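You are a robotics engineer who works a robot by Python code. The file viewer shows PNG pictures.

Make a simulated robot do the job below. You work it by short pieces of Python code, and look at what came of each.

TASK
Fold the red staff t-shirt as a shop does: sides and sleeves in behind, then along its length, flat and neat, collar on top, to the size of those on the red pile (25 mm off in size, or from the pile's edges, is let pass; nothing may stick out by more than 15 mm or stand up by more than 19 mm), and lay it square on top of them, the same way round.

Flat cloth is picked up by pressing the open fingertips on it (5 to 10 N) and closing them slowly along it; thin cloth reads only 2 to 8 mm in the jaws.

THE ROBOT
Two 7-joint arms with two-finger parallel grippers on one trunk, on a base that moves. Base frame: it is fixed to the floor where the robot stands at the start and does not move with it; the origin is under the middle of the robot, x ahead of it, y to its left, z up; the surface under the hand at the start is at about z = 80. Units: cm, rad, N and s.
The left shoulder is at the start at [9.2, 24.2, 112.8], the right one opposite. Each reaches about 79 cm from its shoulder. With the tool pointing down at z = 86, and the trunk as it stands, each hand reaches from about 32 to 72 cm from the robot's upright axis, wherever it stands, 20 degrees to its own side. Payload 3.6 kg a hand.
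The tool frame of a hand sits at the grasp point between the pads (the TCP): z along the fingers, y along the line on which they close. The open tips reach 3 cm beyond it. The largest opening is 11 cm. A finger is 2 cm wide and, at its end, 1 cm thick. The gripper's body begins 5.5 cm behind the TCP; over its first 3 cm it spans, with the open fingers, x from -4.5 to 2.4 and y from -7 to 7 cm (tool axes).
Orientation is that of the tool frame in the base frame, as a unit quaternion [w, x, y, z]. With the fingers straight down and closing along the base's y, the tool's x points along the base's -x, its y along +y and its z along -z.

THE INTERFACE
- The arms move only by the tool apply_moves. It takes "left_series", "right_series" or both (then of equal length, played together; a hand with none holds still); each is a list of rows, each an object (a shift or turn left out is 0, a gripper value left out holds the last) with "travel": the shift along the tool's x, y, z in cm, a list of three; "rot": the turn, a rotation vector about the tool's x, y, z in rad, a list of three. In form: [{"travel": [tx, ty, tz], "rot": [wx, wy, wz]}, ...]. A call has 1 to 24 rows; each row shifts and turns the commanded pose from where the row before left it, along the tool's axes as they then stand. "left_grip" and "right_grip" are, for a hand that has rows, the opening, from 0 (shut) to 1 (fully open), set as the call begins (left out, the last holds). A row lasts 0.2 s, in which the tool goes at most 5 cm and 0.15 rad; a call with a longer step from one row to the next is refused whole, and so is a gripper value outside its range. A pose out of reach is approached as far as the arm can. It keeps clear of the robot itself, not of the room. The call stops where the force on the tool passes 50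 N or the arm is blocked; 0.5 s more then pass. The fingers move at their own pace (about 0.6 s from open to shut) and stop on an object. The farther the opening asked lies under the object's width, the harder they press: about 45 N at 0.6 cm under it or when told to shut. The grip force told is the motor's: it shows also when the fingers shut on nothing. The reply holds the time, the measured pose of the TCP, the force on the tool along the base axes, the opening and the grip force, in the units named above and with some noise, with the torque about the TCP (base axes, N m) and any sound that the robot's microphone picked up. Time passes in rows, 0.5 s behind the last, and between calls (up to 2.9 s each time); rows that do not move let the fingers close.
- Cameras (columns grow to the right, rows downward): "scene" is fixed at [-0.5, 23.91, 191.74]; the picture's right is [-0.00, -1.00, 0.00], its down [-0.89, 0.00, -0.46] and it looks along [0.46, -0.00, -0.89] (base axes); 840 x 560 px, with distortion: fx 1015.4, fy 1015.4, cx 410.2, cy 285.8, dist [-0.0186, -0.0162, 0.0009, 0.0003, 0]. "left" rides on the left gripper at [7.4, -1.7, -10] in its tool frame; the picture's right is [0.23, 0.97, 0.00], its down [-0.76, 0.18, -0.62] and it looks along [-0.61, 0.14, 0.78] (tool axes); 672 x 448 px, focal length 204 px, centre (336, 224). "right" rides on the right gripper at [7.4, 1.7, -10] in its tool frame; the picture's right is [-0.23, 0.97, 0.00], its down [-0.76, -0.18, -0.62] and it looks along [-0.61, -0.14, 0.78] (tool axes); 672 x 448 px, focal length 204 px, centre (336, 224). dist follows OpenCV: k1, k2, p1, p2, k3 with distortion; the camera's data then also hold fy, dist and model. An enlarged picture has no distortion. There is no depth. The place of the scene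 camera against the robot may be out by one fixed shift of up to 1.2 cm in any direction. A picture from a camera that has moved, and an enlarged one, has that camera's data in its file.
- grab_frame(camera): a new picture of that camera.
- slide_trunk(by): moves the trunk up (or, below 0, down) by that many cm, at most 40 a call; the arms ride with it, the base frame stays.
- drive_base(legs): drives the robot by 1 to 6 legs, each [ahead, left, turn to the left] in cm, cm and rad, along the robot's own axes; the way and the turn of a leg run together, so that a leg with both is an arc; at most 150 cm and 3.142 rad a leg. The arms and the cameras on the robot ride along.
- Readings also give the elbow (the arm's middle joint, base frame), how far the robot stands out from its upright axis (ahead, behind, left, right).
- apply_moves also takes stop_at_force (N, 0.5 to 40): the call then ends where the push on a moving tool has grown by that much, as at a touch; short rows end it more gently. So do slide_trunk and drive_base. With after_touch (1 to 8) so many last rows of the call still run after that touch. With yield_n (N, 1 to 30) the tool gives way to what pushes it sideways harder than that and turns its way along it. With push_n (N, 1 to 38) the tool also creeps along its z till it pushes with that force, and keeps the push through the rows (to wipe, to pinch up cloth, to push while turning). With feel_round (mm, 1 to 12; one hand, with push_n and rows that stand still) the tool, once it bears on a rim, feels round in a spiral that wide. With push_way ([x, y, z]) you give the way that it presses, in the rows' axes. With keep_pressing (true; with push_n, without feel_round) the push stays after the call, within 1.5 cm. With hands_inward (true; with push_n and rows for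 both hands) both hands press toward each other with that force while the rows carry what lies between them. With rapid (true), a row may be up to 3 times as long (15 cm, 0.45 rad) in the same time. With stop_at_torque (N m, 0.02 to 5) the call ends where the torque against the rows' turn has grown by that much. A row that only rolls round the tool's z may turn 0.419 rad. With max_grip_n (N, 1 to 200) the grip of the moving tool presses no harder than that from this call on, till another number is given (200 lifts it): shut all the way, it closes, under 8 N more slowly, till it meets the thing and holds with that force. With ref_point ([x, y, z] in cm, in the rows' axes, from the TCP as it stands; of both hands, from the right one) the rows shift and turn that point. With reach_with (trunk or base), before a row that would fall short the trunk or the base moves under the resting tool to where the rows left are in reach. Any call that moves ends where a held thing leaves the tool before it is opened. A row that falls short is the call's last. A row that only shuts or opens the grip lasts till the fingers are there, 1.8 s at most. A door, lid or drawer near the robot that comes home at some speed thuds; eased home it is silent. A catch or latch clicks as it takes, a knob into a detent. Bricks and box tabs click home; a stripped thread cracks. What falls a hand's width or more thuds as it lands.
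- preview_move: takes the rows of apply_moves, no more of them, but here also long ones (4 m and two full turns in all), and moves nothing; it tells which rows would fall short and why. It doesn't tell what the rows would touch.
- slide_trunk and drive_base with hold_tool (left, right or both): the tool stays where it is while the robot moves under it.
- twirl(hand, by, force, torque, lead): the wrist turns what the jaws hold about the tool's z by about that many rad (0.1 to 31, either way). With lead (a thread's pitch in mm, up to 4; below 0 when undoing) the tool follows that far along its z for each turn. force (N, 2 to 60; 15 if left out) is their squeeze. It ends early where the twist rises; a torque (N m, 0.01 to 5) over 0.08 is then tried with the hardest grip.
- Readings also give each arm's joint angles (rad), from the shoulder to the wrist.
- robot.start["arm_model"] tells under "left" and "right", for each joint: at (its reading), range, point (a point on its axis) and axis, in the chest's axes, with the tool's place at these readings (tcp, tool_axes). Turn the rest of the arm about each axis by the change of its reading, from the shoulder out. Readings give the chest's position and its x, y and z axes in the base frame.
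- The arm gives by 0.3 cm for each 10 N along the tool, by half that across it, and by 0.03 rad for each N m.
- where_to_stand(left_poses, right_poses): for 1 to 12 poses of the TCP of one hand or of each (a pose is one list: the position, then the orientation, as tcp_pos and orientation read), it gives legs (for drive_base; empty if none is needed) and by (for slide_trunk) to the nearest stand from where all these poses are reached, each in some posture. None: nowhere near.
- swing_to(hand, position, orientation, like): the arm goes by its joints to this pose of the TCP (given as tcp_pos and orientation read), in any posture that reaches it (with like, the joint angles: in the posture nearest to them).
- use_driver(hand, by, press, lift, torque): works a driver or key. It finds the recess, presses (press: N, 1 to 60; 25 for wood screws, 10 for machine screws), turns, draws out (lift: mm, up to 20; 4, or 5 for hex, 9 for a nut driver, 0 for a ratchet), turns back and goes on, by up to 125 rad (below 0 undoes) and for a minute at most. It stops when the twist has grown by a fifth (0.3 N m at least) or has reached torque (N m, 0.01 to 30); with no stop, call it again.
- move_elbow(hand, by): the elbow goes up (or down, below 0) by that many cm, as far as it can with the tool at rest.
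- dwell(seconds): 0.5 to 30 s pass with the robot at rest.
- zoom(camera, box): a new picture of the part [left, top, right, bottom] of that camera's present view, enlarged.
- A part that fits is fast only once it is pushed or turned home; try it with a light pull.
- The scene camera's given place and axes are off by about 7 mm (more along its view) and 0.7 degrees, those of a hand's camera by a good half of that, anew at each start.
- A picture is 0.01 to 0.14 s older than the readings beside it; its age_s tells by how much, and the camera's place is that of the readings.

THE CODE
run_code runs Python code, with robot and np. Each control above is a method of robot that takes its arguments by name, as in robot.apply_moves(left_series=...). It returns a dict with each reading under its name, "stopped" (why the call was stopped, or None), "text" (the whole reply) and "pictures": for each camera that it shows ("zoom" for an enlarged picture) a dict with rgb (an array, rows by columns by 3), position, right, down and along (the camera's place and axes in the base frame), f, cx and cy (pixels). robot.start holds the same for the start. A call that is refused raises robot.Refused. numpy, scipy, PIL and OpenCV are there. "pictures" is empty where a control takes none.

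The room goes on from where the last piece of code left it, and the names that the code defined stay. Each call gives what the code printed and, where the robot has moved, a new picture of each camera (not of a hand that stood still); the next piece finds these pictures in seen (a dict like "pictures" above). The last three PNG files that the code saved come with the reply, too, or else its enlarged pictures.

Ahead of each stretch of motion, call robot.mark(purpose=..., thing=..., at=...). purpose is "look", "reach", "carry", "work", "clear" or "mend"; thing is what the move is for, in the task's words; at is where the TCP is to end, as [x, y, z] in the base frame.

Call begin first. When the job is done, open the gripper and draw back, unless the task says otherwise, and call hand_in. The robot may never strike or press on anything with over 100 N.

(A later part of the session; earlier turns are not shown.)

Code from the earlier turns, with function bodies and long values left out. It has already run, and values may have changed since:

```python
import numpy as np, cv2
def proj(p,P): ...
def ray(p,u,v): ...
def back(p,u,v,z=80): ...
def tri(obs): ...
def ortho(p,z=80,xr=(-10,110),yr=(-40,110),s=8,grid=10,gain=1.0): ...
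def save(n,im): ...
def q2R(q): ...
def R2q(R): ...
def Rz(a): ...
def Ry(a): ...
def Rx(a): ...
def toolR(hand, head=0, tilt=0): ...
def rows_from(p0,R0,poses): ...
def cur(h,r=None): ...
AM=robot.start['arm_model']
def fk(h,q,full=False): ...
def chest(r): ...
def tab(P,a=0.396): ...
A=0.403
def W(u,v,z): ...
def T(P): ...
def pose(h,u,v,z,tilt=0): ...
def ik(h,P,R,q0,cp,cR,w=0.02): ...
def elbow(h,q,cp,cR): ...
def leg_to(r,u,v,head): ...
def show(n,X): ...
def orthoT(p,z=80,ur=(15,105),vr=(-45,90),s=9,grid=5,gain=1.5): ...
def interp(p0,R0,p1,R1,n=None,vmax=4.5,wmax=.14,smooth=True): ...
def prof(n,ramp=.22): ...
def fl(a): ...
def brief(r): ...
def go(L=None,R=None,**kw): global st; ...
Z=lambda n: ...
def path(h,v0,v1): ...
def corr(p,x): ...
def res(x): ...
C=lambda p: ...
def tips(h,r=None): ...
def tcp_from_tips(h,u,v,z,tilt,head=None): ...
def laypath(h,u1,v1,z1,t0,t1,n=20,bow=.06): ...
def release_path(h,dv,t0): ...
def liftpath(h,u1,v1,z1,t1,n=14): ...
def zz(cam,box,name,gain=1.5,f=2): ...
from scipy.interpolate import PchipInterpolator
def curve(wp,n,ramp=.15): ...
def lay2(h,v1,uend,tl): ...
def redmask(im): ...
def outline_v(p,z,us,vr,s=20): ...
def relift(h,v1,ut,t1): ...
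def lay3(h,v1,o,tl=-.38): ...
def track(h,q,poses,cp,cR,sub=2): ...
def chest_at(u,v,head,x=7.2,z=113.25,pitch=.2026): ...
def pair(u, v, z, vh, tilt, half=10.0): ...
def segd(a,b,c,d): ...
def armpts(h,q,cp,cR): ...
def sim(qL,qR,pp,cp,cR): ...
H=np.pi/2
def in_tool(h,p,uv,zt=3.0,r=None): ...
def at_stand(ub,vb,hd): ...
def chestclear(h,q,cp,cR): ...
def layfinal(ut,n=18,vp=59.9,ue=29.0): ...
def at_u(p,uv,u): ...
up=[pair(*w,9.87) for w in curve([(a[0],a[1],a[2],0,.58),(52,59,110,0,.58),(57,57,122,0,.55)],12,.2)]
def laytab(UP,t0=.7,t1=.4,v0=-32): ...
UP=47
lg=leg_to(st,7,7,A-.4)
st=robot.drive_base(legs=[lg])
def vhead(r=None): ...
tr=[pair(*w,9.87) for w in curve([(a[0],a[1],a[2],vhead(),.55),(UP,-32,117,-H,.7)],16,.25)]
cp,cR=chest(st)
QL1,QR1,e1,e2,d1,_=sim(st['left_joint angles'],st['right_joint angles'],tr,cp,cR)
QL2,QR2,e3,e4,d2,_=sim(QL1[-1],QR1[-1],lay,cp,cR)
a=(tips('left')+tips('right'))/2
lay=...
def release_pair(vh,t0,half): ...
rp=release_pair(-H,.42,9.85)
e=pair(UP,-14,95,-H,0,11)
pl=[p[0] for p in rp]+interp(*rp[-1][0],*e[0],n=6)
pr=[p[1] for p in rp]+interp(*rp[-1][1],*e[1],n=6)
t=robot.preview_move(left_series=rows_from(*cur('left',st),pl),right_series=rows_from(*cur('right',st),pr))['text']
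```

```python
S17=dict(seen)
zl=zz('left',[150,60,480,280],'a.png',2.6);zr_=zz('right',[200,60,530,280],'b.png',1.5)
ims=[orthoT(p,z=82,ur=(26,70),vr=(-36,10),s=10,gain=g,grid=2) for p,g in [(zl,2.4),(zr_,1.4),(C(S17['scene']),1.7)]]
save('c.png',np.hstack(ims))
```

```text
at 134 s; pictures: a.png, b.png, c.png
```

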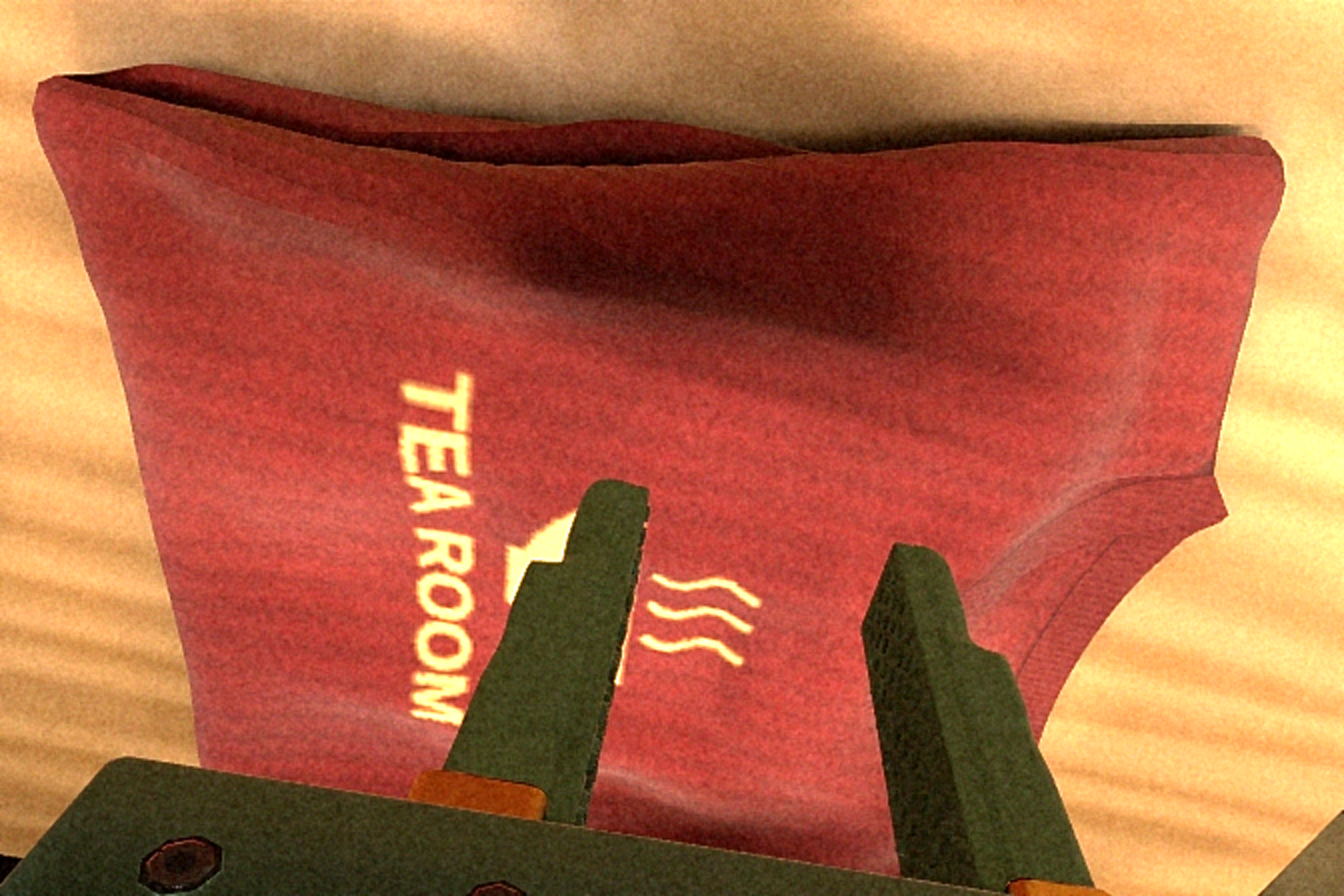

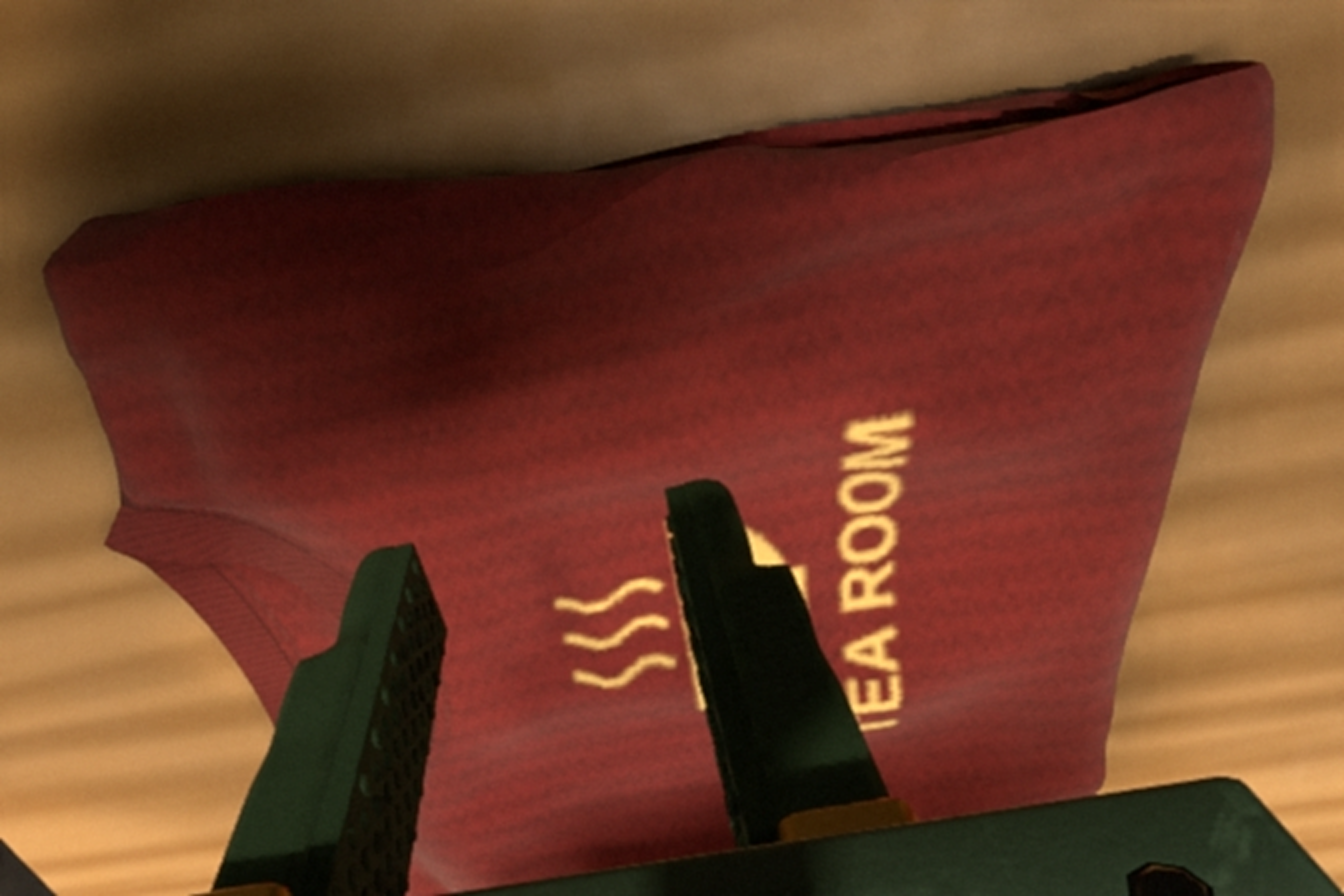

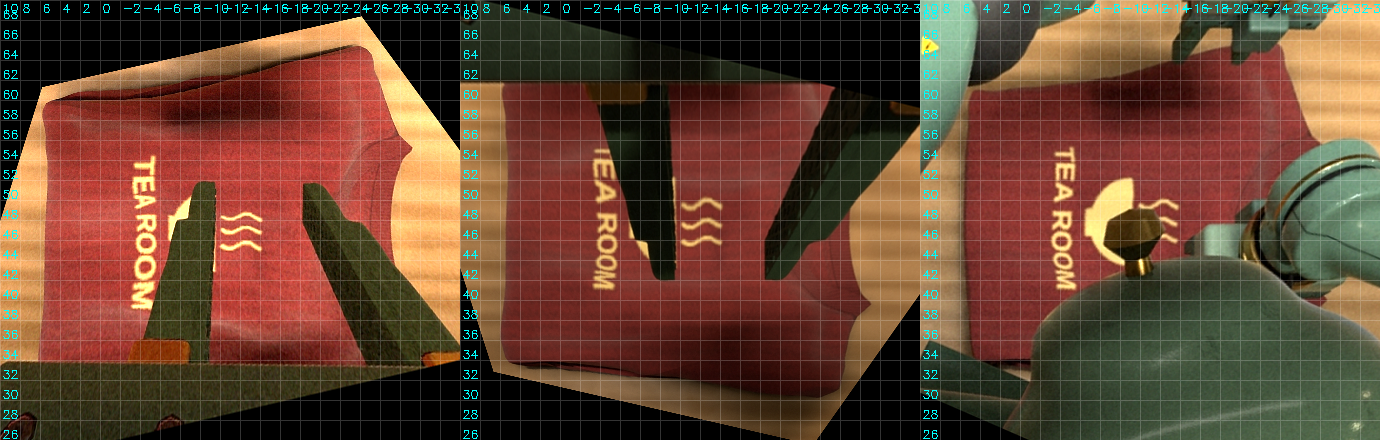

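```python
for k,(a,b) in {'T':((470,376),(893,726)),'M':((458,724),(848,425)),'steam':((755,632),(566,638)),'fold far':((40,95),(1103,785))}.items():
    X,e=tri([(zl,a[0]/2,a[1]/2),(zr_,b[0]/2,b[1]/2)]);show(k,X)
X,e=tri([(zl,1228/2,514/2),(C(S17['scene']),657,248)]);show('collar far',X)
X,e=tri([(zl,1280/2,170/2),(C(S17['scene']),587,198)]);show('shoulder corner far',X)
def tp(h,u,v,z,tilt=0,yaw=0):
    R=Rz(A)@Ry(-tilt)@Rz(yaw)@Rz(-A)@toolR(h,A,0); return (W(u,v,z)-3*R[:,2],R)
cp0,cR0=chest(st)
def ride(h,cp,cR,r=None):
    p,R=cur(h,r or st); c0,R0=chest(r or st); M=cR@R0.T; return M@(p-c0)+cp,M@R
for ub,vb,hd in [(6,-12,-.15),(5,-14,-.15),(6,-10,-.3),(4,-16,-.1)]:
    cpa,cRa=at_stand(ub,vb,hd); cp,cR=chest_at(ub,vb,hd)
    sL=ride('left',cpa,cRa); sR=ride('right',cpa,cRa)
    pl=interp(*sL,*tp('left',61,-26,81.5,0,.36),n=12); pr=interp(*sR,*tp('right',44,-38,94),n=12)
    QL,QR,e1,e2,d1,_=sim(st['left_joint angles'],st['right_joint angles'],list(zip(pl,pr)),cp,cR)
    pl=[tp('left',*w) for w in curve([(61,-26,81.5,0,.36),(61,-14,95,0,-.6),(60,3,109,.1,-1.7),(59,17,107,.1,-2.4)],14)]
    pr=interp(*pr[-1],*tp('right',58,-22.5,81),n=14)
    QL2,QR2,e3,e4,d2,_=sim(QL[-1],QR[-1],list(zip(pl,pr)),cp,cR)
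    pl=[tp('left',*w) for w in curve([(59,17,107,.1,-2.4),(62,22,115,.5,-2.4),(68,24,131,.85,-2.2)],10)]
    pr=[tp('right',*w) for w in curve([(58,-22.5,81,0,0),(60,-30,106,.4,0),(68,-37,131,.85,0)],10)]
    QL3,QR3,e5,e6,d3,_=sim(QL2[-1],QR2[-1],list(zip(pl,pr)),cp,cR)
    print((ub,vb,hd),np.round([e1,e2,d1,e3,e4,d2,e5,e6],1));print('  ',np.round(QL[-1],2),np.round(QL2[-1],2),np.round(QL3[-1],2),np.round(QR3[-1],2))
```

```text
T [54.42 -4.71 82.51]
M [40.5  -5.6  83.37]
steam [ 47.03 -16.15  82.54]
fold far [59.61  4.84 83.12]
collar far [ 55.3  -30.7   82.21]
shoulder corner far [ 64.8  -25.73  83.25]
(6, -12, -0.15) [ 0.   0.  20.8  0.   0.  20.9  0.   0. ]
   [ 1.75 -0.16 -1.93  0.88  2.23 -1.52  0.4 ] [ 1.9   1.13 -1.2   1.8   2.69 -2.56 -2.1 ] [ 2.04  0.97 -0.73  1.48  2.05 -2.46 -2.43] [ 1.9   0.12 -0.4   1.28  1.63 -2.64 -0.14]
(5, -14, -0.15) [ 0.   0.  20.8  0.   0.  20.9  0.   0. ]
   [ 1.76 -0.1  -1.93  0.93  2.22 -1.52  0.39] [ 1.89  1.14 -1.2   1.74  2.67 -2.57 -2.18] [ 2.04  0.97 -0.72  1.41  1.99 -2.41 -2.54] [ 1.91  0.06 -0.39  1.22  1.53 -2.58 -0.2 ]
(6, -10, -0.3) [ 0.   0.  20.6  0.   0.  20.9  0.   0. ]
   [ 1.79  0.04 -1.96  1.1   2.2  -1.46  0.53] [ 2.04  1.35 -1.33  1.93  2.75 -2.54 -2.05] [ 2.26  1.21 -0.99  1.59  2.17 -2.45 -2.35] [ 1.94 -0.07 -0.32  1.06  1.33 -2.37 -0.47]
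(4, -16, -0.1) [ 0.   0.  20.8  0.   0.  20.9  0.   0. ]
   [ 1.74 -0.14 -1.91  0.85  2.22 -1.54  0.31] [ 1.85  1.06 -1.16  1.63  2.63 -2.59 -2.25] [ 1.99  0.86 -0.61  1.29  1.87 -2.39 -2.66] [ 1.92  0.09 -0.42  1.23  1.54 -2.59 -0.15]
at 134 s; pictures: none, as the robot has not moved
```

```python
robot.mark(purpose='mend',thing='red staff t-shirt (reach for the far shoulder to reopen it)',at=fl(W(61,-26,84.5)))
lg=leg_to(st,6,-11,A-.22);print(lg)
st=robot.drive_base(legs=[lg]);brief(st)
st=robot.slide_trunk(by=-15,hold_tool='both');brief(st)
pl=interp(*cur('left',st),*tp('left',61,-26,89,0,.36),n=19); pr=interp(*cur('right',st),*tp('right',46,-36,92),n=19)
t=robot.preview_move(left_series=rows_from(*cur('left',st),pl),right_series=rows_from(*cur('right',st),pr))['text'];print(t)
if t.startswith('every'): go(pl,pr,left_grip=4.2/11,right_grip=5/11)
```

```text
[4.683082340387305, -18.559818145044805, 0.17500000000000002]
left uvz [ 59.9  -23.7   97.87] zaxis [-0.004  0.002 -1.   ] xaxis [ 0.986  0.168 -0.003] F [ 0.4  0.1 -0.1] w 4.21 g 0.0 q [ 1.46 -0.06 -1.65  0.81  1.99 -1.68 -1.35]
right uvz [ 38.39 -27.61  97.91] zaxis [-0.001  0.008 -1.   ] xaxis [-0.983 -0.183 -0.   ] F [0.1 0.2 0.1] w 4.21 g 0.1 q [ 1.27  0.56 -1.55  2.08  1.82 -1.91  1.73]
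t 136.1 stopped None chest [  9.  -11.5 128.2] base [10.24, -7.23, 0.187]
left uvz [ 59.87 -23.63  97.95] zaxis [-0.003  0.004 -1.   ] xaxis [ 0.986  0.164 -0.003] F [0.3 0.2 0. ] w 4.21 g 0.0 q [ 1.87  0.08 -1.59  1.22  2.31 -1.96 -0.98]
right uvz [ 38.33 -27.49  97.97] zaxis [-0.001  0.01  -1.   ] xaxis [-0.983 -0.183 -0.001] F [0.2 0.1 0. ] w 4.21 g 0.0 q [ 1.81  0.56 -1.45  2.3   2.36 -2.02  2.02]
t 139.1 stopped None chest [ 13.4 -12.4 113.2] base [10.24, -7.24, 0.187]
every row is in reach
left uvz [ 61.09 -26.01  91.92] zaxis [-0.001 -0.001 -1.   ] xaxis [-0.359  0.934 -0.001] F [0.3 0.2 0.2] w 4.21 g 0.1 q [ 1.93 -0.05 -1.93  1.06  2.37 -1.59  0.52]
right uvz [ 46.08 -36.09  94.91] zaxis [ 0.002 -0.003 -1.   ] xaxis [-0.002 -1.     0.003] F [0.3 0.1 0.3] w 4.99 g 0.1 q [ 1.44  0.68 -1.14  2.06  2.35 -2.4   0.43]
t 143.3 stopped None chest [ 13.4 -12.4 113.2] base [10.24, -7.24, 0.187]
["left joints allow a turn about the tool's z of: [3.84, -2.793]", "right joints allow a turn about the tool's z of: [3.491, -3.665]"]
at 143 s; pictures: scene, right, left
```

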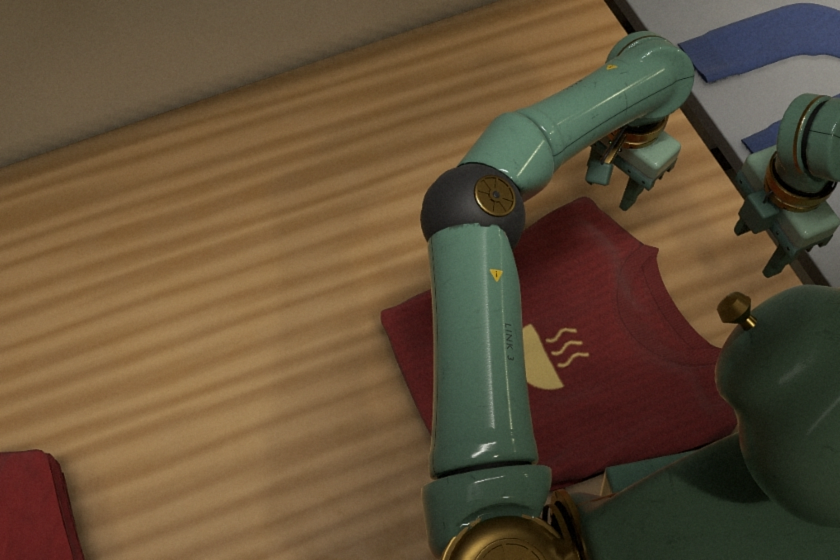

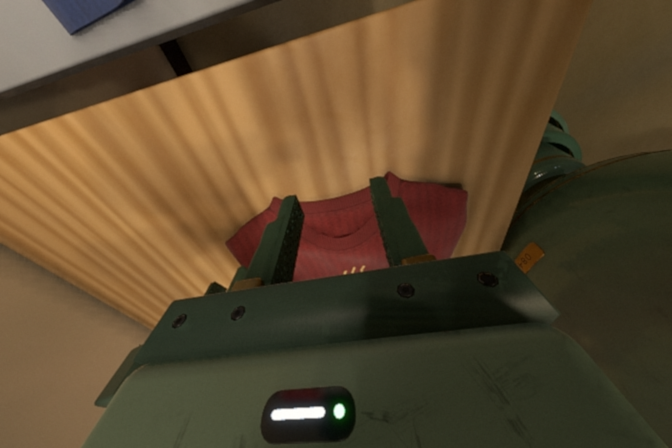

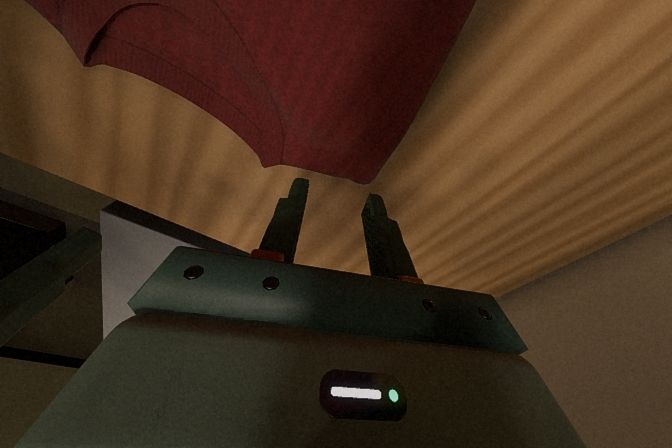

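```python
S18=dict(seen)
zl=zz('left',[200,40,440,200],'a.png',2.8);zr_=zz('right',[210,160,480,280],'b.png',1.7)
zs_=robot.zoom(camera='scene',box=[520,170,730,380])['pictures']['zoom']
ims=[orthoT(p,z=81.5,ur=(44,70),vr=(-36,-14),s=20,gain=g,grid=2) for p,g in [(zl,2.6),(zr_,1.6),(C(zs_),1.8)]]
save('c.png',np.hstack(ims))
```

```text
at 143 s; pictures: a.png, b.png, c.png
```

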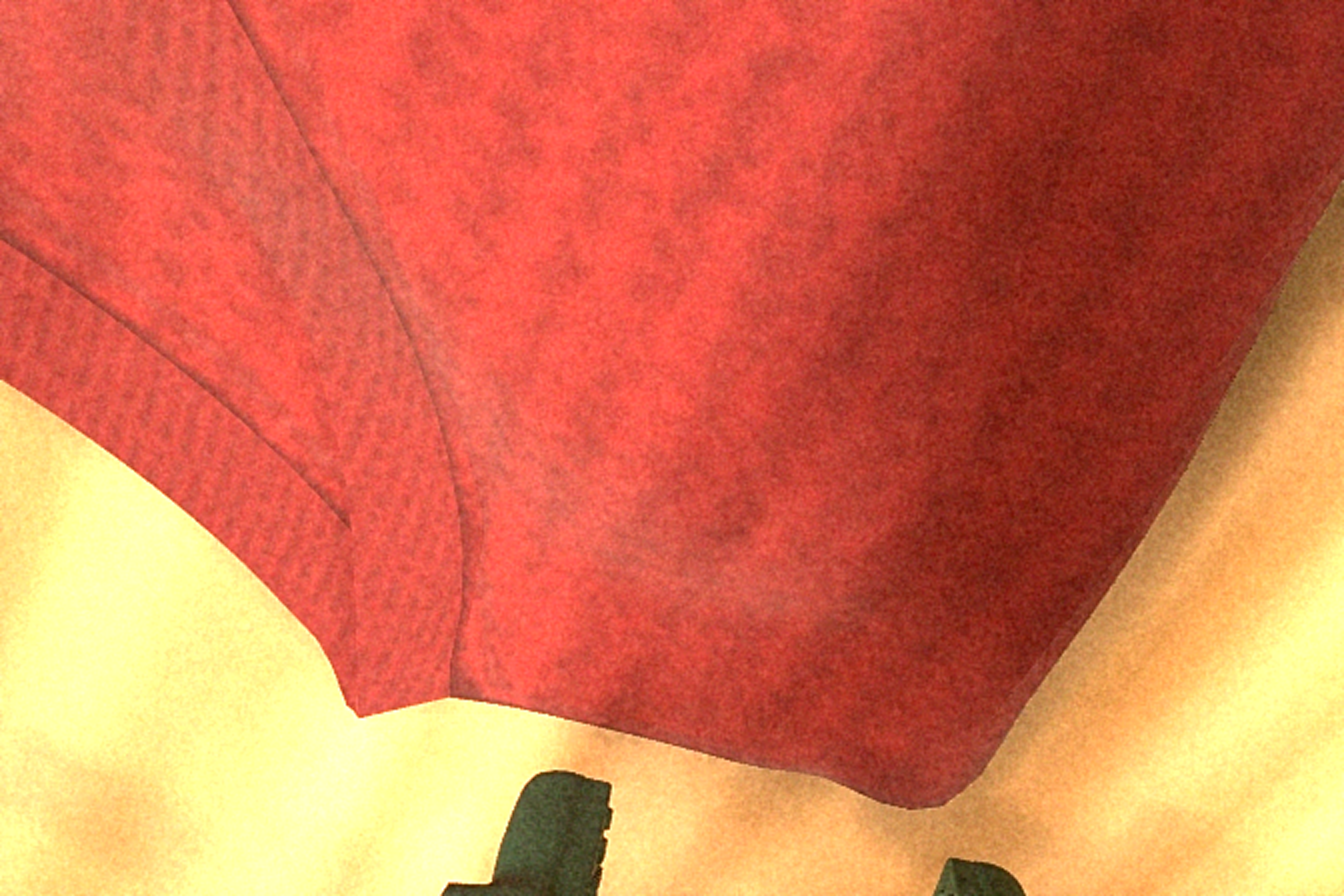

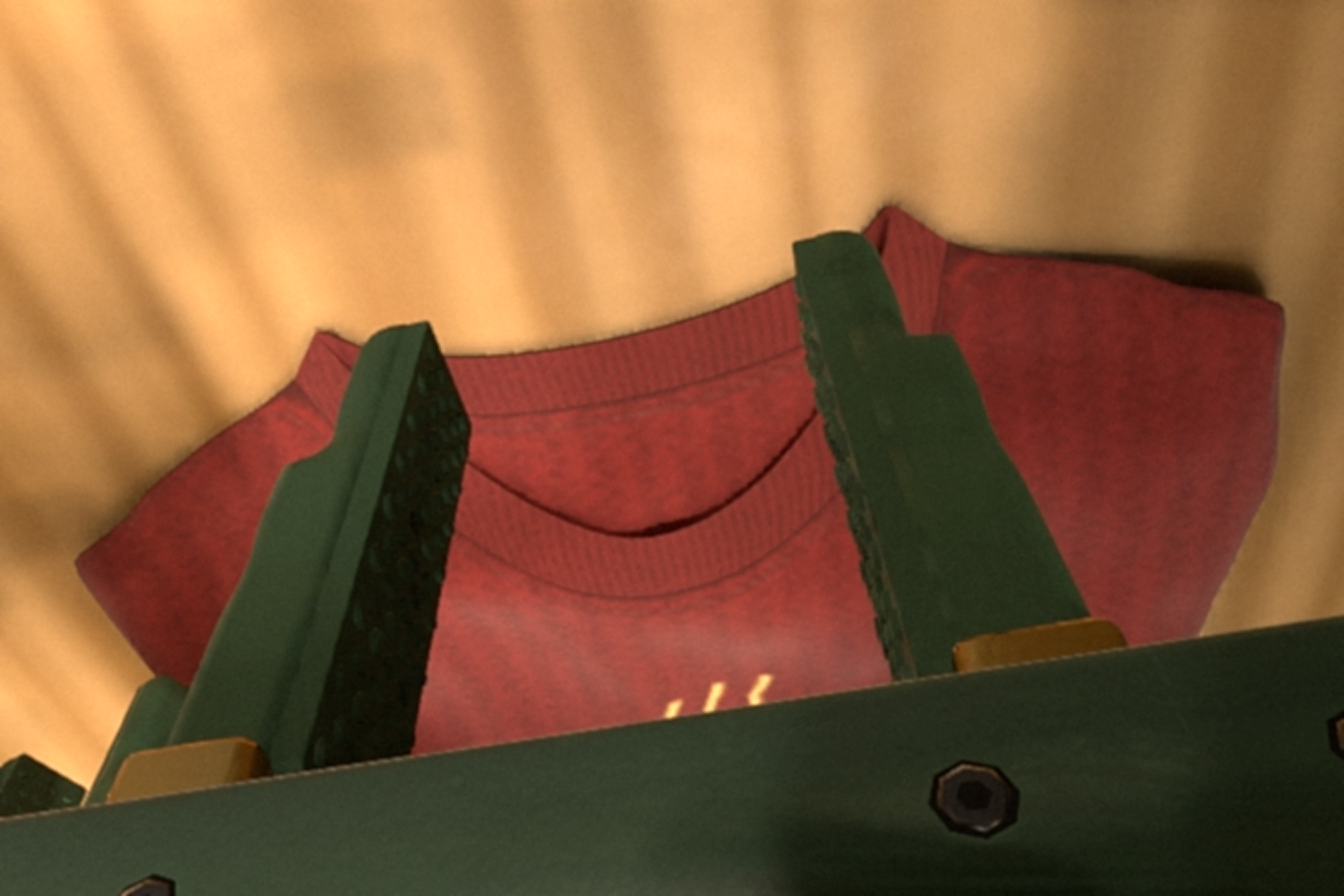

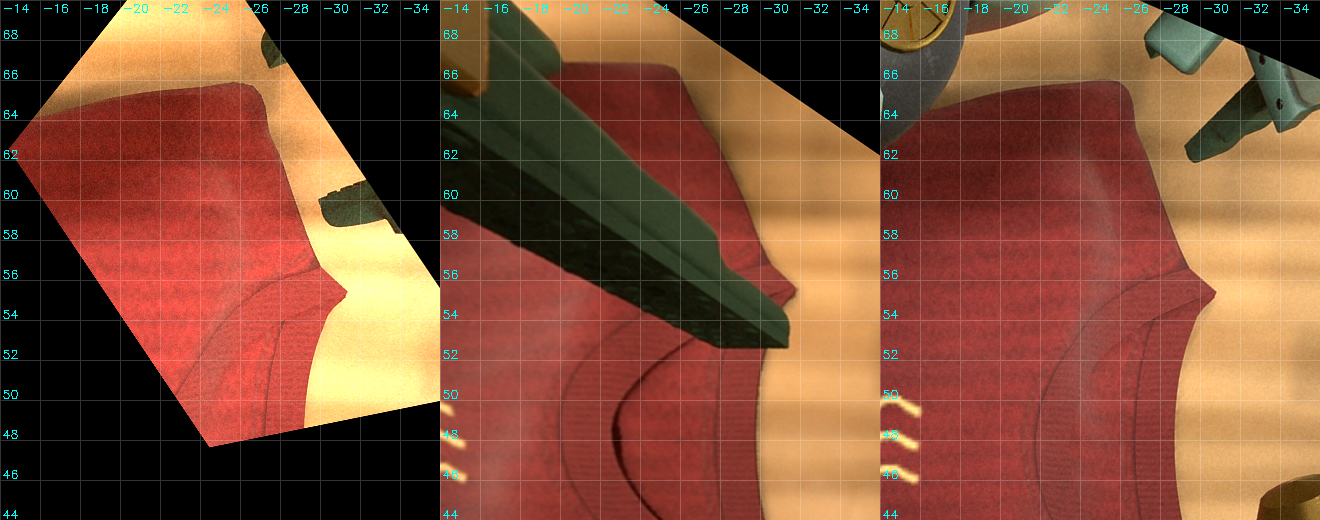

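```python
brief(st)
ps=robot.grab_frame(camera='scene')['pictures']['scene']
pl=robot.grab_frame(camera='left')['pictures']['left']
pr=robot.grab_frame(camera='right')['pictures']['right']
save('s.png',np.clip(ps['rgb']*1.3,0,255).astype(np.uint8))
save('l.png',cv2.resize(np.clip(pl['rgb']*1.5,0,255).astype(np.uint8),None,fx=1.5,fy=1.5))
save('o.png',orthoT(C(ps),82,(25,80),(-45,20),14))
```

```text
left uvz [ 61.09 -26.01  91.92] zaxis [-0.001 -0.001 -1.   ] xaxis [-0.359  0.934 -0.001] F [0.3 0.2 0.2] w 4.21 g 0.1 q [ 1.93 -0.05 -1.93  1.06  2.37 -1.59  0.52]
right uvz [ 46.08 -36.09  94.91] zaxis [ 0.002 -0.003 -1.   ] xaxis [-0.002 -1.     0.003] F [0.3 0.1 0.3] w 4.99 g 0.1 q [ 1.44  0.68 -1.14  2.06  2.35 -2.4   0.43]
t 143.3 stopped None chest [ 13.4 -12.4 113.2] base [10.24, -7.24, 0.187]
["left joints allow a turn about the tool's z of: [3.84, -2.793]", "right joints allow a turn about the tool's z of: [3.491, -3.665]"]
at 143 s; pictures: s.png, l.png, o.png
```

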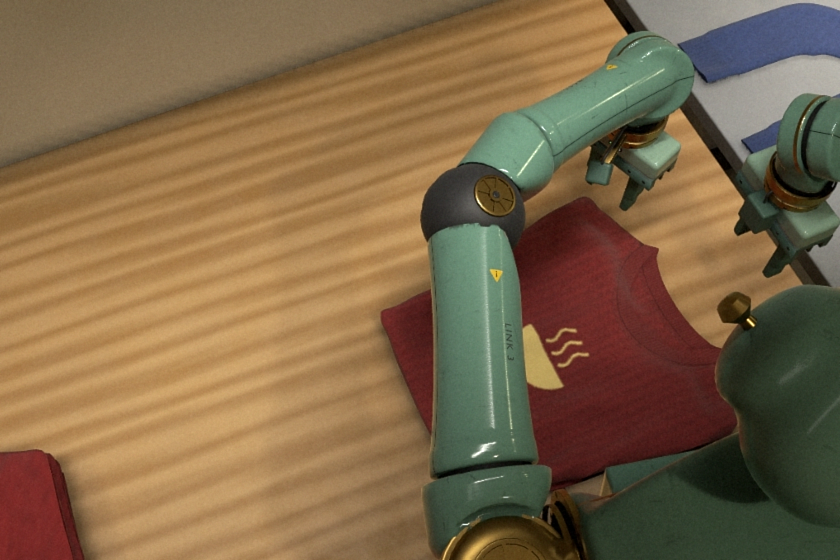

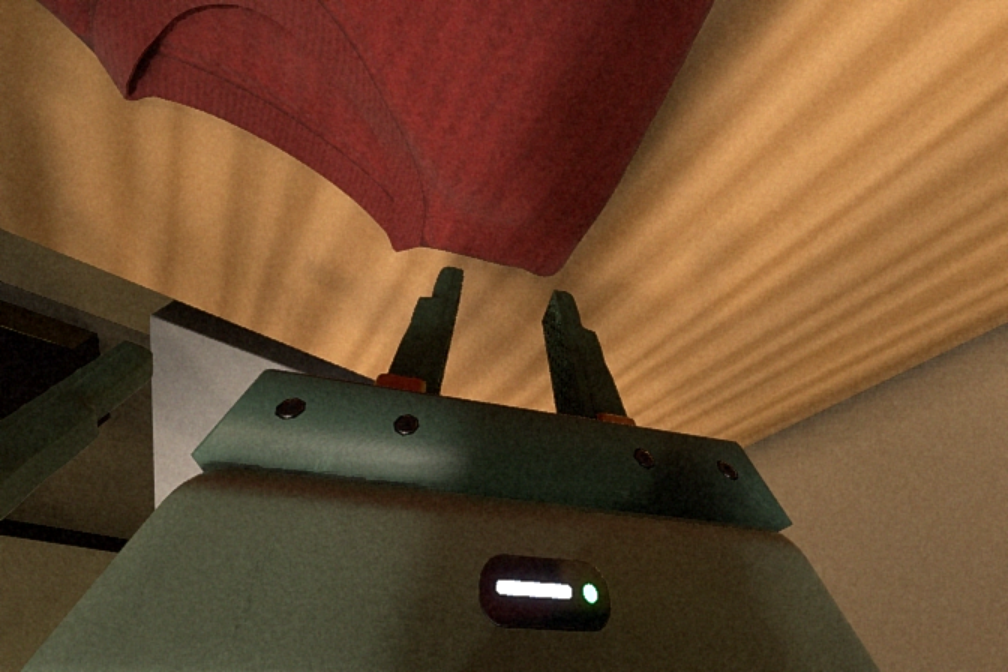

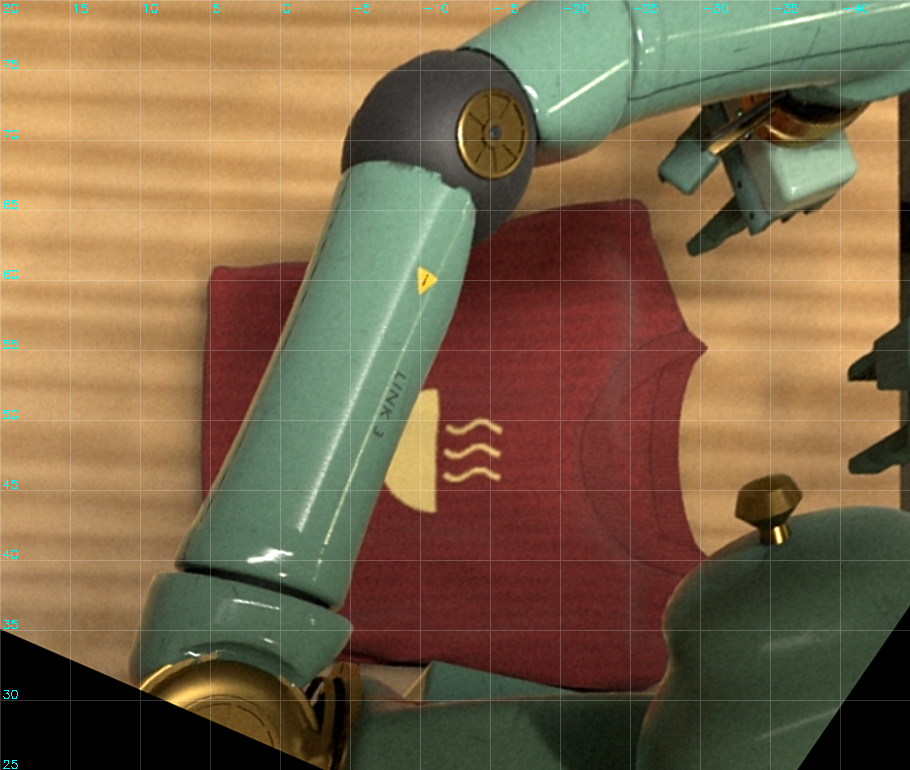

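```python
im=orthoT(pl,82.0,(40,72),(-36,-8),26,grid=2,gain=2.0)
def mk(im,ur,vr,s,u,v,c=(0,255,0)): cv2.circle(im,(int((vr[1]-v)*s),int((ur[1]-u)*s)),3,c,-1)
def fing(im,ur,vr,s,u,v,yaw,op):
    for sg in (1,-1):
        pts=[]
        for a,b in [(op/2,-1),(op/2+1,-1),(op/2+1,1),(op/2,1)]:
            a*=sg; uu=u+a*np.cos(yaw)-b*np.sin(yaw); vv=v+a*np.sin(yaw)+b*np.cos(yaw)
            pts.append([int((vr[1]-vv)*s),int((ur[1]-uu)*s)])
        cv2.polylines(im,[np.array(pts)],True,(0,255,0),1)
fing(im,(40,72),(-36,-8),26,60.9,-27.3,.36,4.2)
save('o.png',im)
im2=orthoT(pr,82.0,(26,72),(-38,8),18,grid=2,gain=2.0)
save('o2.png',im2)
z=zz('scene',[540,170,720,290],'z.png',1.6,1)
```

```text
at 143 s; pictures: o.png, o2.png, z.png
```

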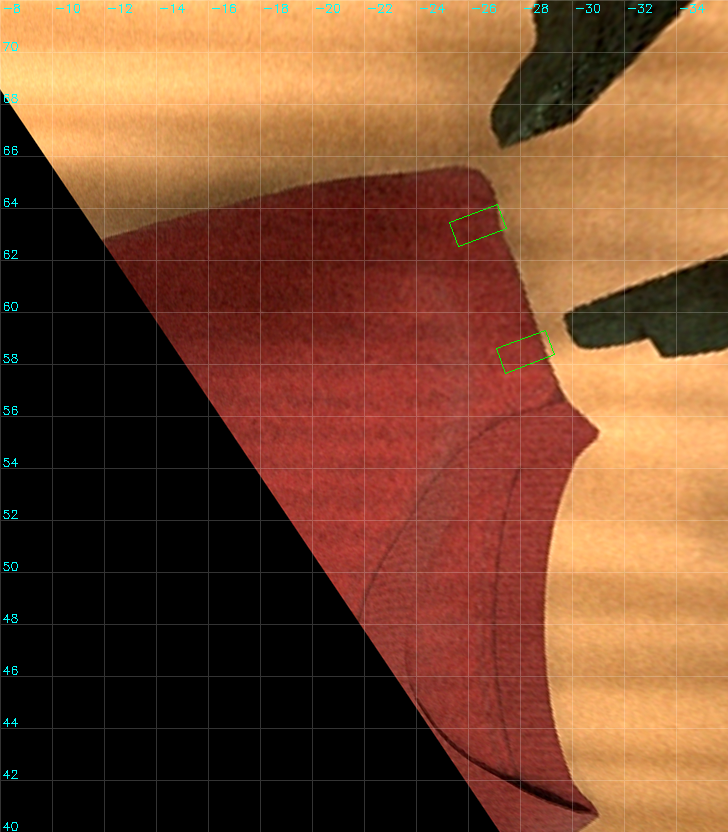

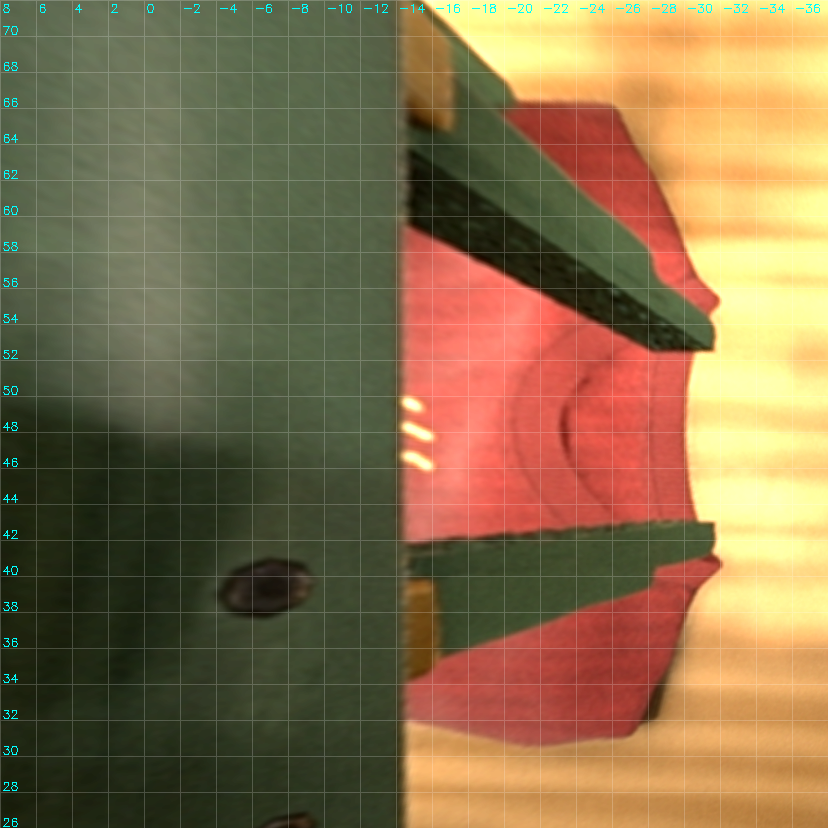

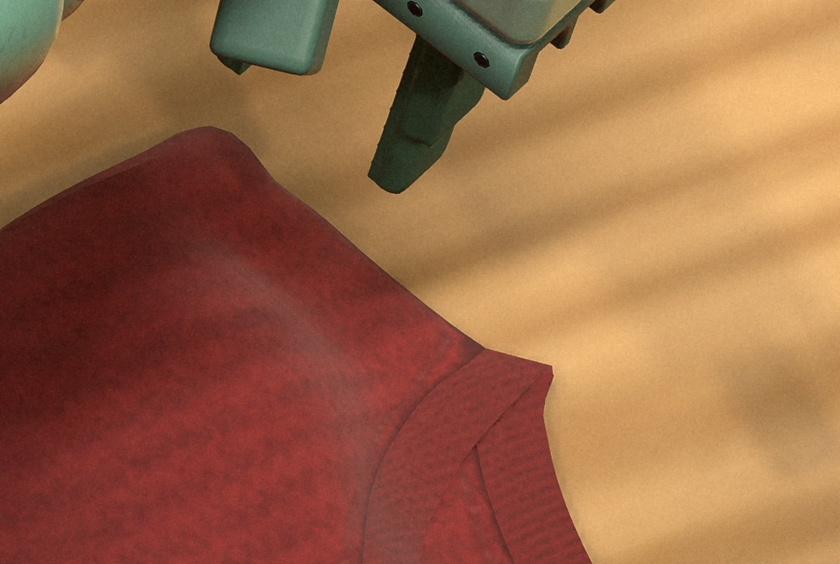

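```python
robot.mark(purpose='mend',thing='red staff t-shirt (far shoulder, to open the flared fold)',at=[float(x) for x in W(60.9,-27.6,83.6)])
p1,R1=tp('left',60.9,-27.6,82.7,0,.36)
go(L=interp(*cur('left',st),p1,R1,n=4))
p2,R2=tp('left',60.9,-27.6,80.0,0,.36)
go(L=interp(p1,R1,p2,R2,n=6,smooth=False),stop_at_force=3)
st=robot.apply_moves(left_series=Z(6),push_n=7); brief(st)
```

```text
left uvz [ 60.8  -27.61  85.68] zaxis [ 0.  0. -1.] xaxis [-0.35   0.937  0.   ] F [ 0.2  0.1 -0.1] w 4.21 g 0.1 q [ 1.81 -0.13 -1.99  0.94  2.3  -1.49  0.45]
right uvz [ 46.05 -36.07  94.95] zaxis [ 0.002 -0.003 -1.   ] xaxis [-0.004 -1.     0.003] F [-0.2  0.2  0.1] w 4.99 g 0.0 q [ 1.44  0.68 -1.14  2.06  2.35 -2.4   0.43]
t 144.6 stopped None chest [ 13.4 -12.4 113.2] base [10.24, -7.24, 0.187]
["left joints allow a turn about the tool's z of: [3.665, -2.793]"]
left uvz [ 60.96 -27.6   83.56] zaxis [ 0.001 -0.001 -1.   ] xaxis [-0.35   0.937 -0.002] F [ 0.3 -0.   1.6] w 4.21 g 0.3 q [ 1.76 -0.14 -1.99  0.89  2.26 -1.47  0.43]
right uvz [ 45.99 -36.07  94.96] zaxis [ 0.002 -0.003 -1.   ] xaxis [-0.004 -1.     0.003] F [0.3 0.2 0.2] w 4.99 g 0.1 q [ 1.44  0.68 -1.14  2.06  2.35 -2.4   0.43]
t 146.4 stopped stopped in row 6 (left hand): the force on the tool changed by as much as was asked; the commanded pose now lies on the row's line, as far along as the tool got chest [ 13.4 -12.4 113.2] base [10.24, -7.24, 0.187]
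["left joints allow a turn about the tool's z of: [3.491, -2.793]", "stopped in row 6 (left hand): the force on the tool changed by as much as was asked; the commanded pose now lies on the row's line, as far along as the tool got"]
left uvz [ 60.96 -27.6   83.51] zaxis [ 0.003 -0.    -1.   ] xaxis [-0.35   0.937 -0.001] F [1.  0.  6.6] w 4.21 g 0.1 q [ 1.76 -0.14 -1.99  0.9   2.25 -1.47  0.43]
right uvz [ 46.   -36.07  94.94] zaxis [ 0.002 -0.003 -1.   ] xaxis [-0.004 -1.     0.003] F [0.3 0.3 0.1] w 4.99 g 0.1 q [ 1.44  0.68 -1.14  2.06  2.35 -2.4   0.43]
t 147.8 stopped None chest [ 13.4 -12.4 113.2] base [10.24, -7.24, 0.187]
["left joints allow a turn about the tool's z of: [3.491, -2.793]"]
at 148 s; pictures: scene, left
```

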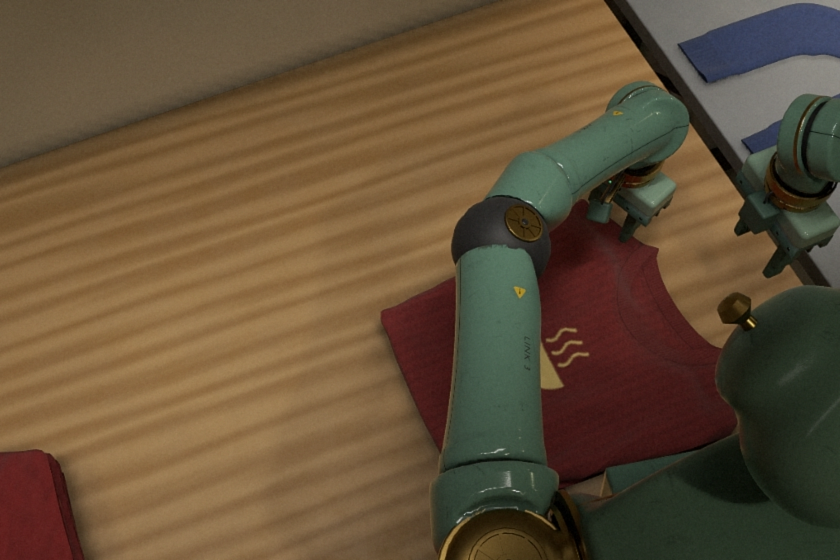

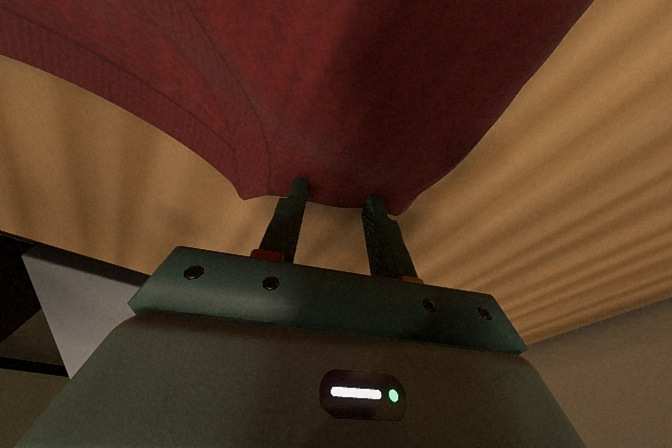

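```python
st=robot.apply_moves(left_series=Z(10),push_n=7,left_grip=0,max_grip_n=7); brief(st)
st=robot.apply_moves(left_series=Z(1),left_grip=0,max_grip_n=30); brief(st)
z=zz('left',[200,100,480,290],'z.png',2.2,1.5)
```

```text
left uvz [ 60.95 -27.57  83.53] zaxis [ 0.004  0.004 -1.   ] xaxis [-0.346  0.938  0.002] F [-0.7  0.9  6.6] w 0.51 g 10.2 q [ 1.76 -0.15 -1.99  0.89  2.25 -1.48  0.43]
right uvz [ 45.97 -36.06  94.98] zaxis [ 0.002 -0.003 -1.   ] xaxis [-0.004 -1.     0.003] F [0.3 0.2 0.1] w 4.99 g 0.0 q [ 1.44  0.68 -1.14  2.06  2.35 -2.4   0.43]
t 155.6 stopped None chest [ 13.3 -12.4 113.2] base [10.24, -7.24, 0.187]
["left joints allow a turn about the tool's z of: [3.491, -2.793]"]
left uvz [ 60.95 -27.56  83.54] zaxis [ 0.001 -0.001 -1.   ] xaxis [-0.348  0.937 -0.002] F [0.9 1.6 6.3] w 0.39 g 26.1 q [ 1.76 -0.14 -1.98  0.9   2.25 -1.47  0.43]
right uvz [ 45.99 -36.06  94.97] zaxis [ 0.002 -0.003 -1.   ] xaxis [-0.004 -1.     0.003] F [0.3 0.2 0.1] w 4.99 g 0.1 q [ 1.44  0.68 -1.14  2.06  2.35 -2.4   0.43]
t 156.5 stopped None chest [ 13.4 -12.4 113.2] base [10.25, -7.24, 0.187]
["left joints allow a turn about the tool's z of: [3.491, -2.793]"]
at 157 s; pictures: scene, left, z.png
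```

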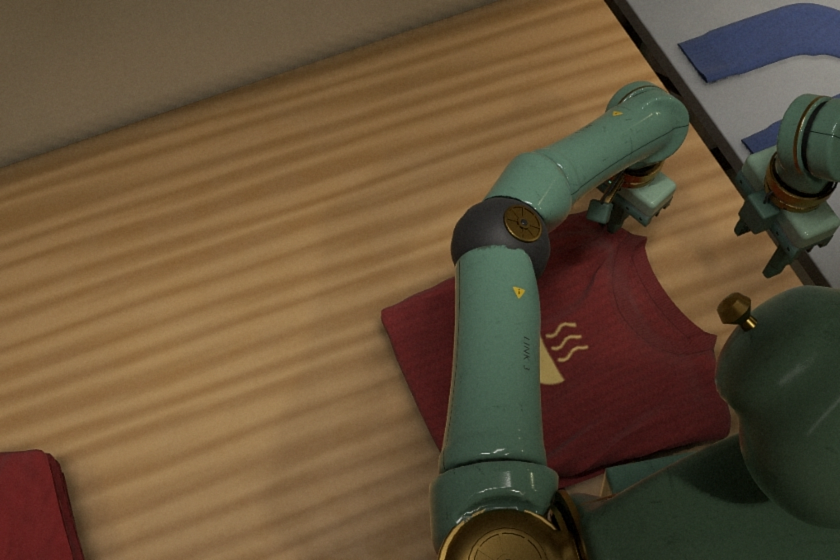

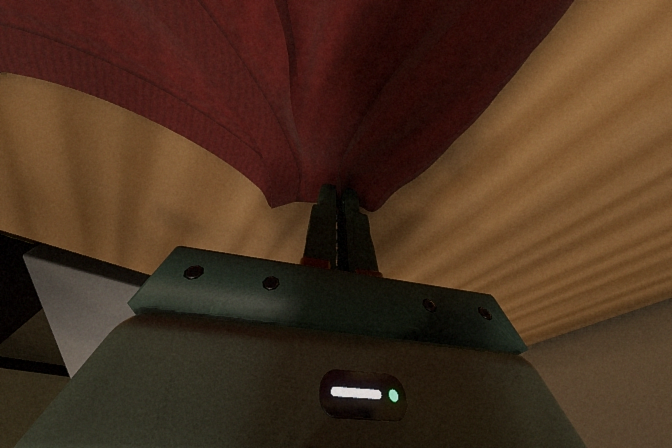

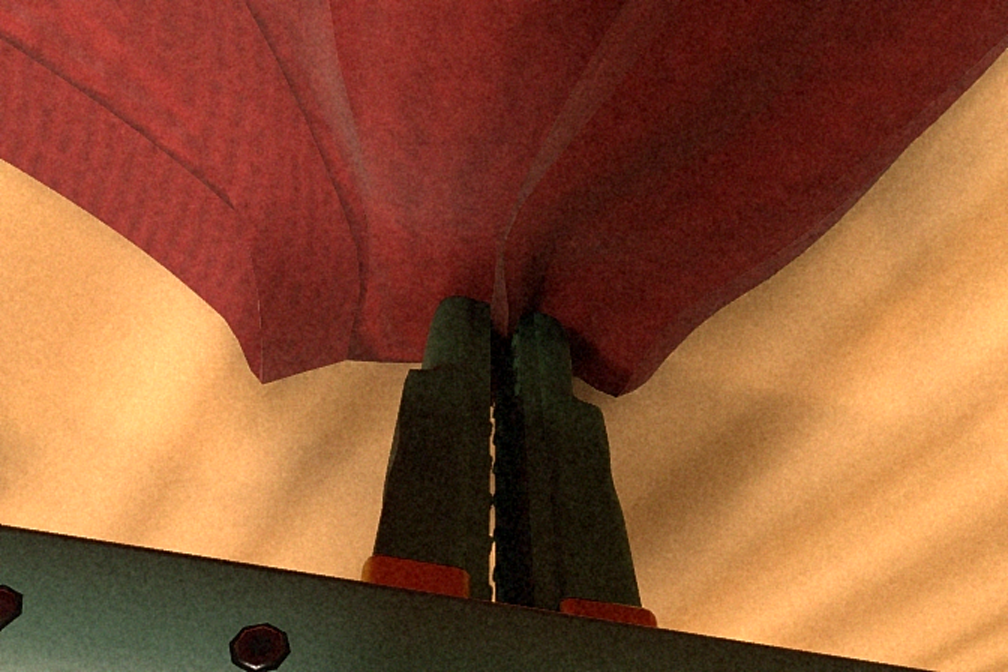

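```python
a=tips('left')
wp=[(a[0],a[1],a[2],0,.36),(61,-24.5,85,0,.2),(61,-14,96,0,-.6),(60,3,109,.1,-1.7),(59,17,107.5,.1,-2.45)]
n=24
wpa=np.array(wp); 
ss=prof(n,.12)
tt=np.array([0,.09,.38,.72,1.0])
Lp=[tp('left',*w) for w in PchipInterpolator(tt,wpa)(ss)]
pR0,RR0=cur('right'); pR1,RR1=tp('right',57.5,-25,89,0,0)
Rp=[(pR0,RR0)]*13+interp(pR0,RR0,pR1,RR1,n=11)
rowsL=rows_from(*cur('left'),Lp); rowsR=rows_from(*cur('right'),Rp)
print(max(np.linalg.norm(r['travel']) for r in rowsL),max(np.linalg.norm(r['rot']) for r in rowsL))
cp,cR=chest(st)
QL,QR,eL,eR,dmin,vmax=sim(st['left_joint angles'],st['right_joint angles'],list(zip(Lp,Rp)),cp,cR)
print(eL,eR,dmin,vmax);print(np.round(QL[::3],2),np.round(QL[-1],2));print(np.round(QR[-1],2))
print(np.array(AM['left']['range']))
print(robot.preview_move(left_series=rowsL,right_series=rowsR)['text'])
```

```text
3.3906329599498255 0.16081440377659922
0.004744671697814899 0.005994807369036238 17.349245144109297 35.78464622272433
[[ 1.76 -0.13 -1.98  0.91  2.25 -1.48  0.42]
 [ 1.89  0.04 -1.93  1.17  2.28 -1.54  0.3 ]
 [ 1.97  0.23 -1.84  1.38  2.31 -1.66  0.  ]
 [ 2.03  0.41 -1.75  1.53  2.39 -1.83 -0.36]
 [ 2.13  0.62 -1.64  1.68  2.51 -2.04 -0.75]
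 [ 2.18  0.82 -1.53  1.77  2.64 -2.26 -1.16]
 [ 2.12  1.01 -1.43  1.83  2.71 -2.42 -1.58]
 [ 2.02  1.19 -1.31  1.86  2.74 -2.54 -2.  ]] [ 1.98  1.23 -1.28  1.87  2.74 -2.55 -2.11]
[ 1.41  0.16 -1.11  1.44  2.07 -2.42  0.27]
[[-1.15192  2.96706]
 [-0.40143  2.56563]
 [-2.56563  2.56563]
 [ 0.03491  2.51327]
 [-2.86234  2.86234]
 [-2.86234  2.86234]
 [-3.00197  3.00197]]
every row is in reach
at 157 s; pictures: scene
```

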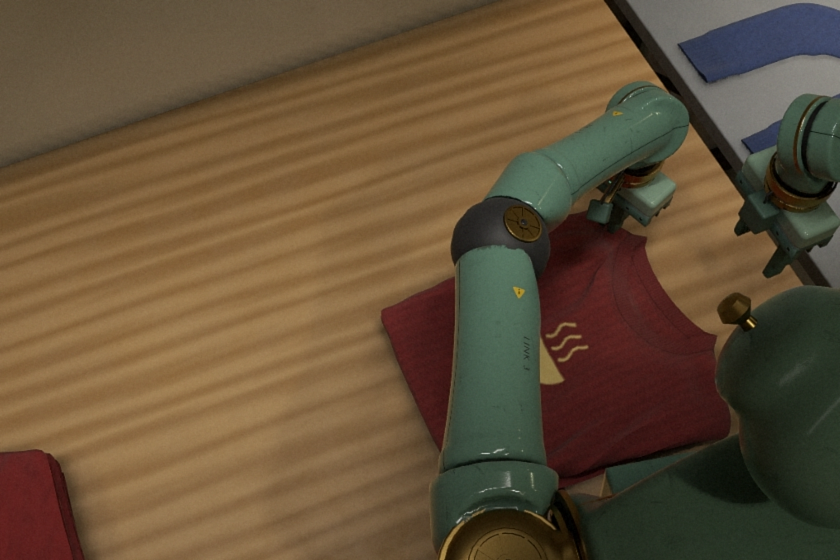

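```python
Wp=PchipInterpolator(tt,wpa)(ss)
ss2=prof(n,.08); Wp[:,4]=.36+(-2.4-.36)*ss2
Lp=[tp('left',*w) for w in Wp]
rowsL=rows_from(*cur('left'),Lp)
print(max(np.linalg.norm(r['travel']) for r in rowsL),max(np.linalg.norm(r['rot']) for r in rowsL))
print(robot.preview_move(left_series=rowsL,right_series=rowsR)['text'])
robot.mark(purpose='mend',thing='red staff t-shirt (turn the collar half back)',at=[float(x) for x in Lp[-1][0]])
go(L=Lp,R=Rp)
```

```text
3.390632959949826 0.1266378171412469
every row is in reach
left uvz [ 58.58  16.89 110.22] zaxis [ 0.099  0.001 -0.995] xaxis [ 0.677 -0.733  0.066] F [ 0.3 -0.1 -0.6] w 0.39 g 25.9 q [ 2.07  1.24 -1.39  1.88  2.7  -2.47 -2.11]
right uvz [ 57.59 -24.98  92.  ] zaxis [ 0.001 -0.004 -1.   ] xaxis [-0.004 -1.     0.004] F [-0.3  0.3  0.1] w 4.99 g 0.0 q [ 1.43  0.17 -1.13  1.44  2.08 -2.4   0.26]
t 161.9 stopped None chest [ 13.4 -12.4 113.2] base [10.24, -7.24, 0.187]
["left joints allow a turn about the tool's z of: [1.047, -5.585]", "right joints allow a turn about the tool's z of: [3.665, -3.491]"]
at 162 s; pictures: scene, right, left
```

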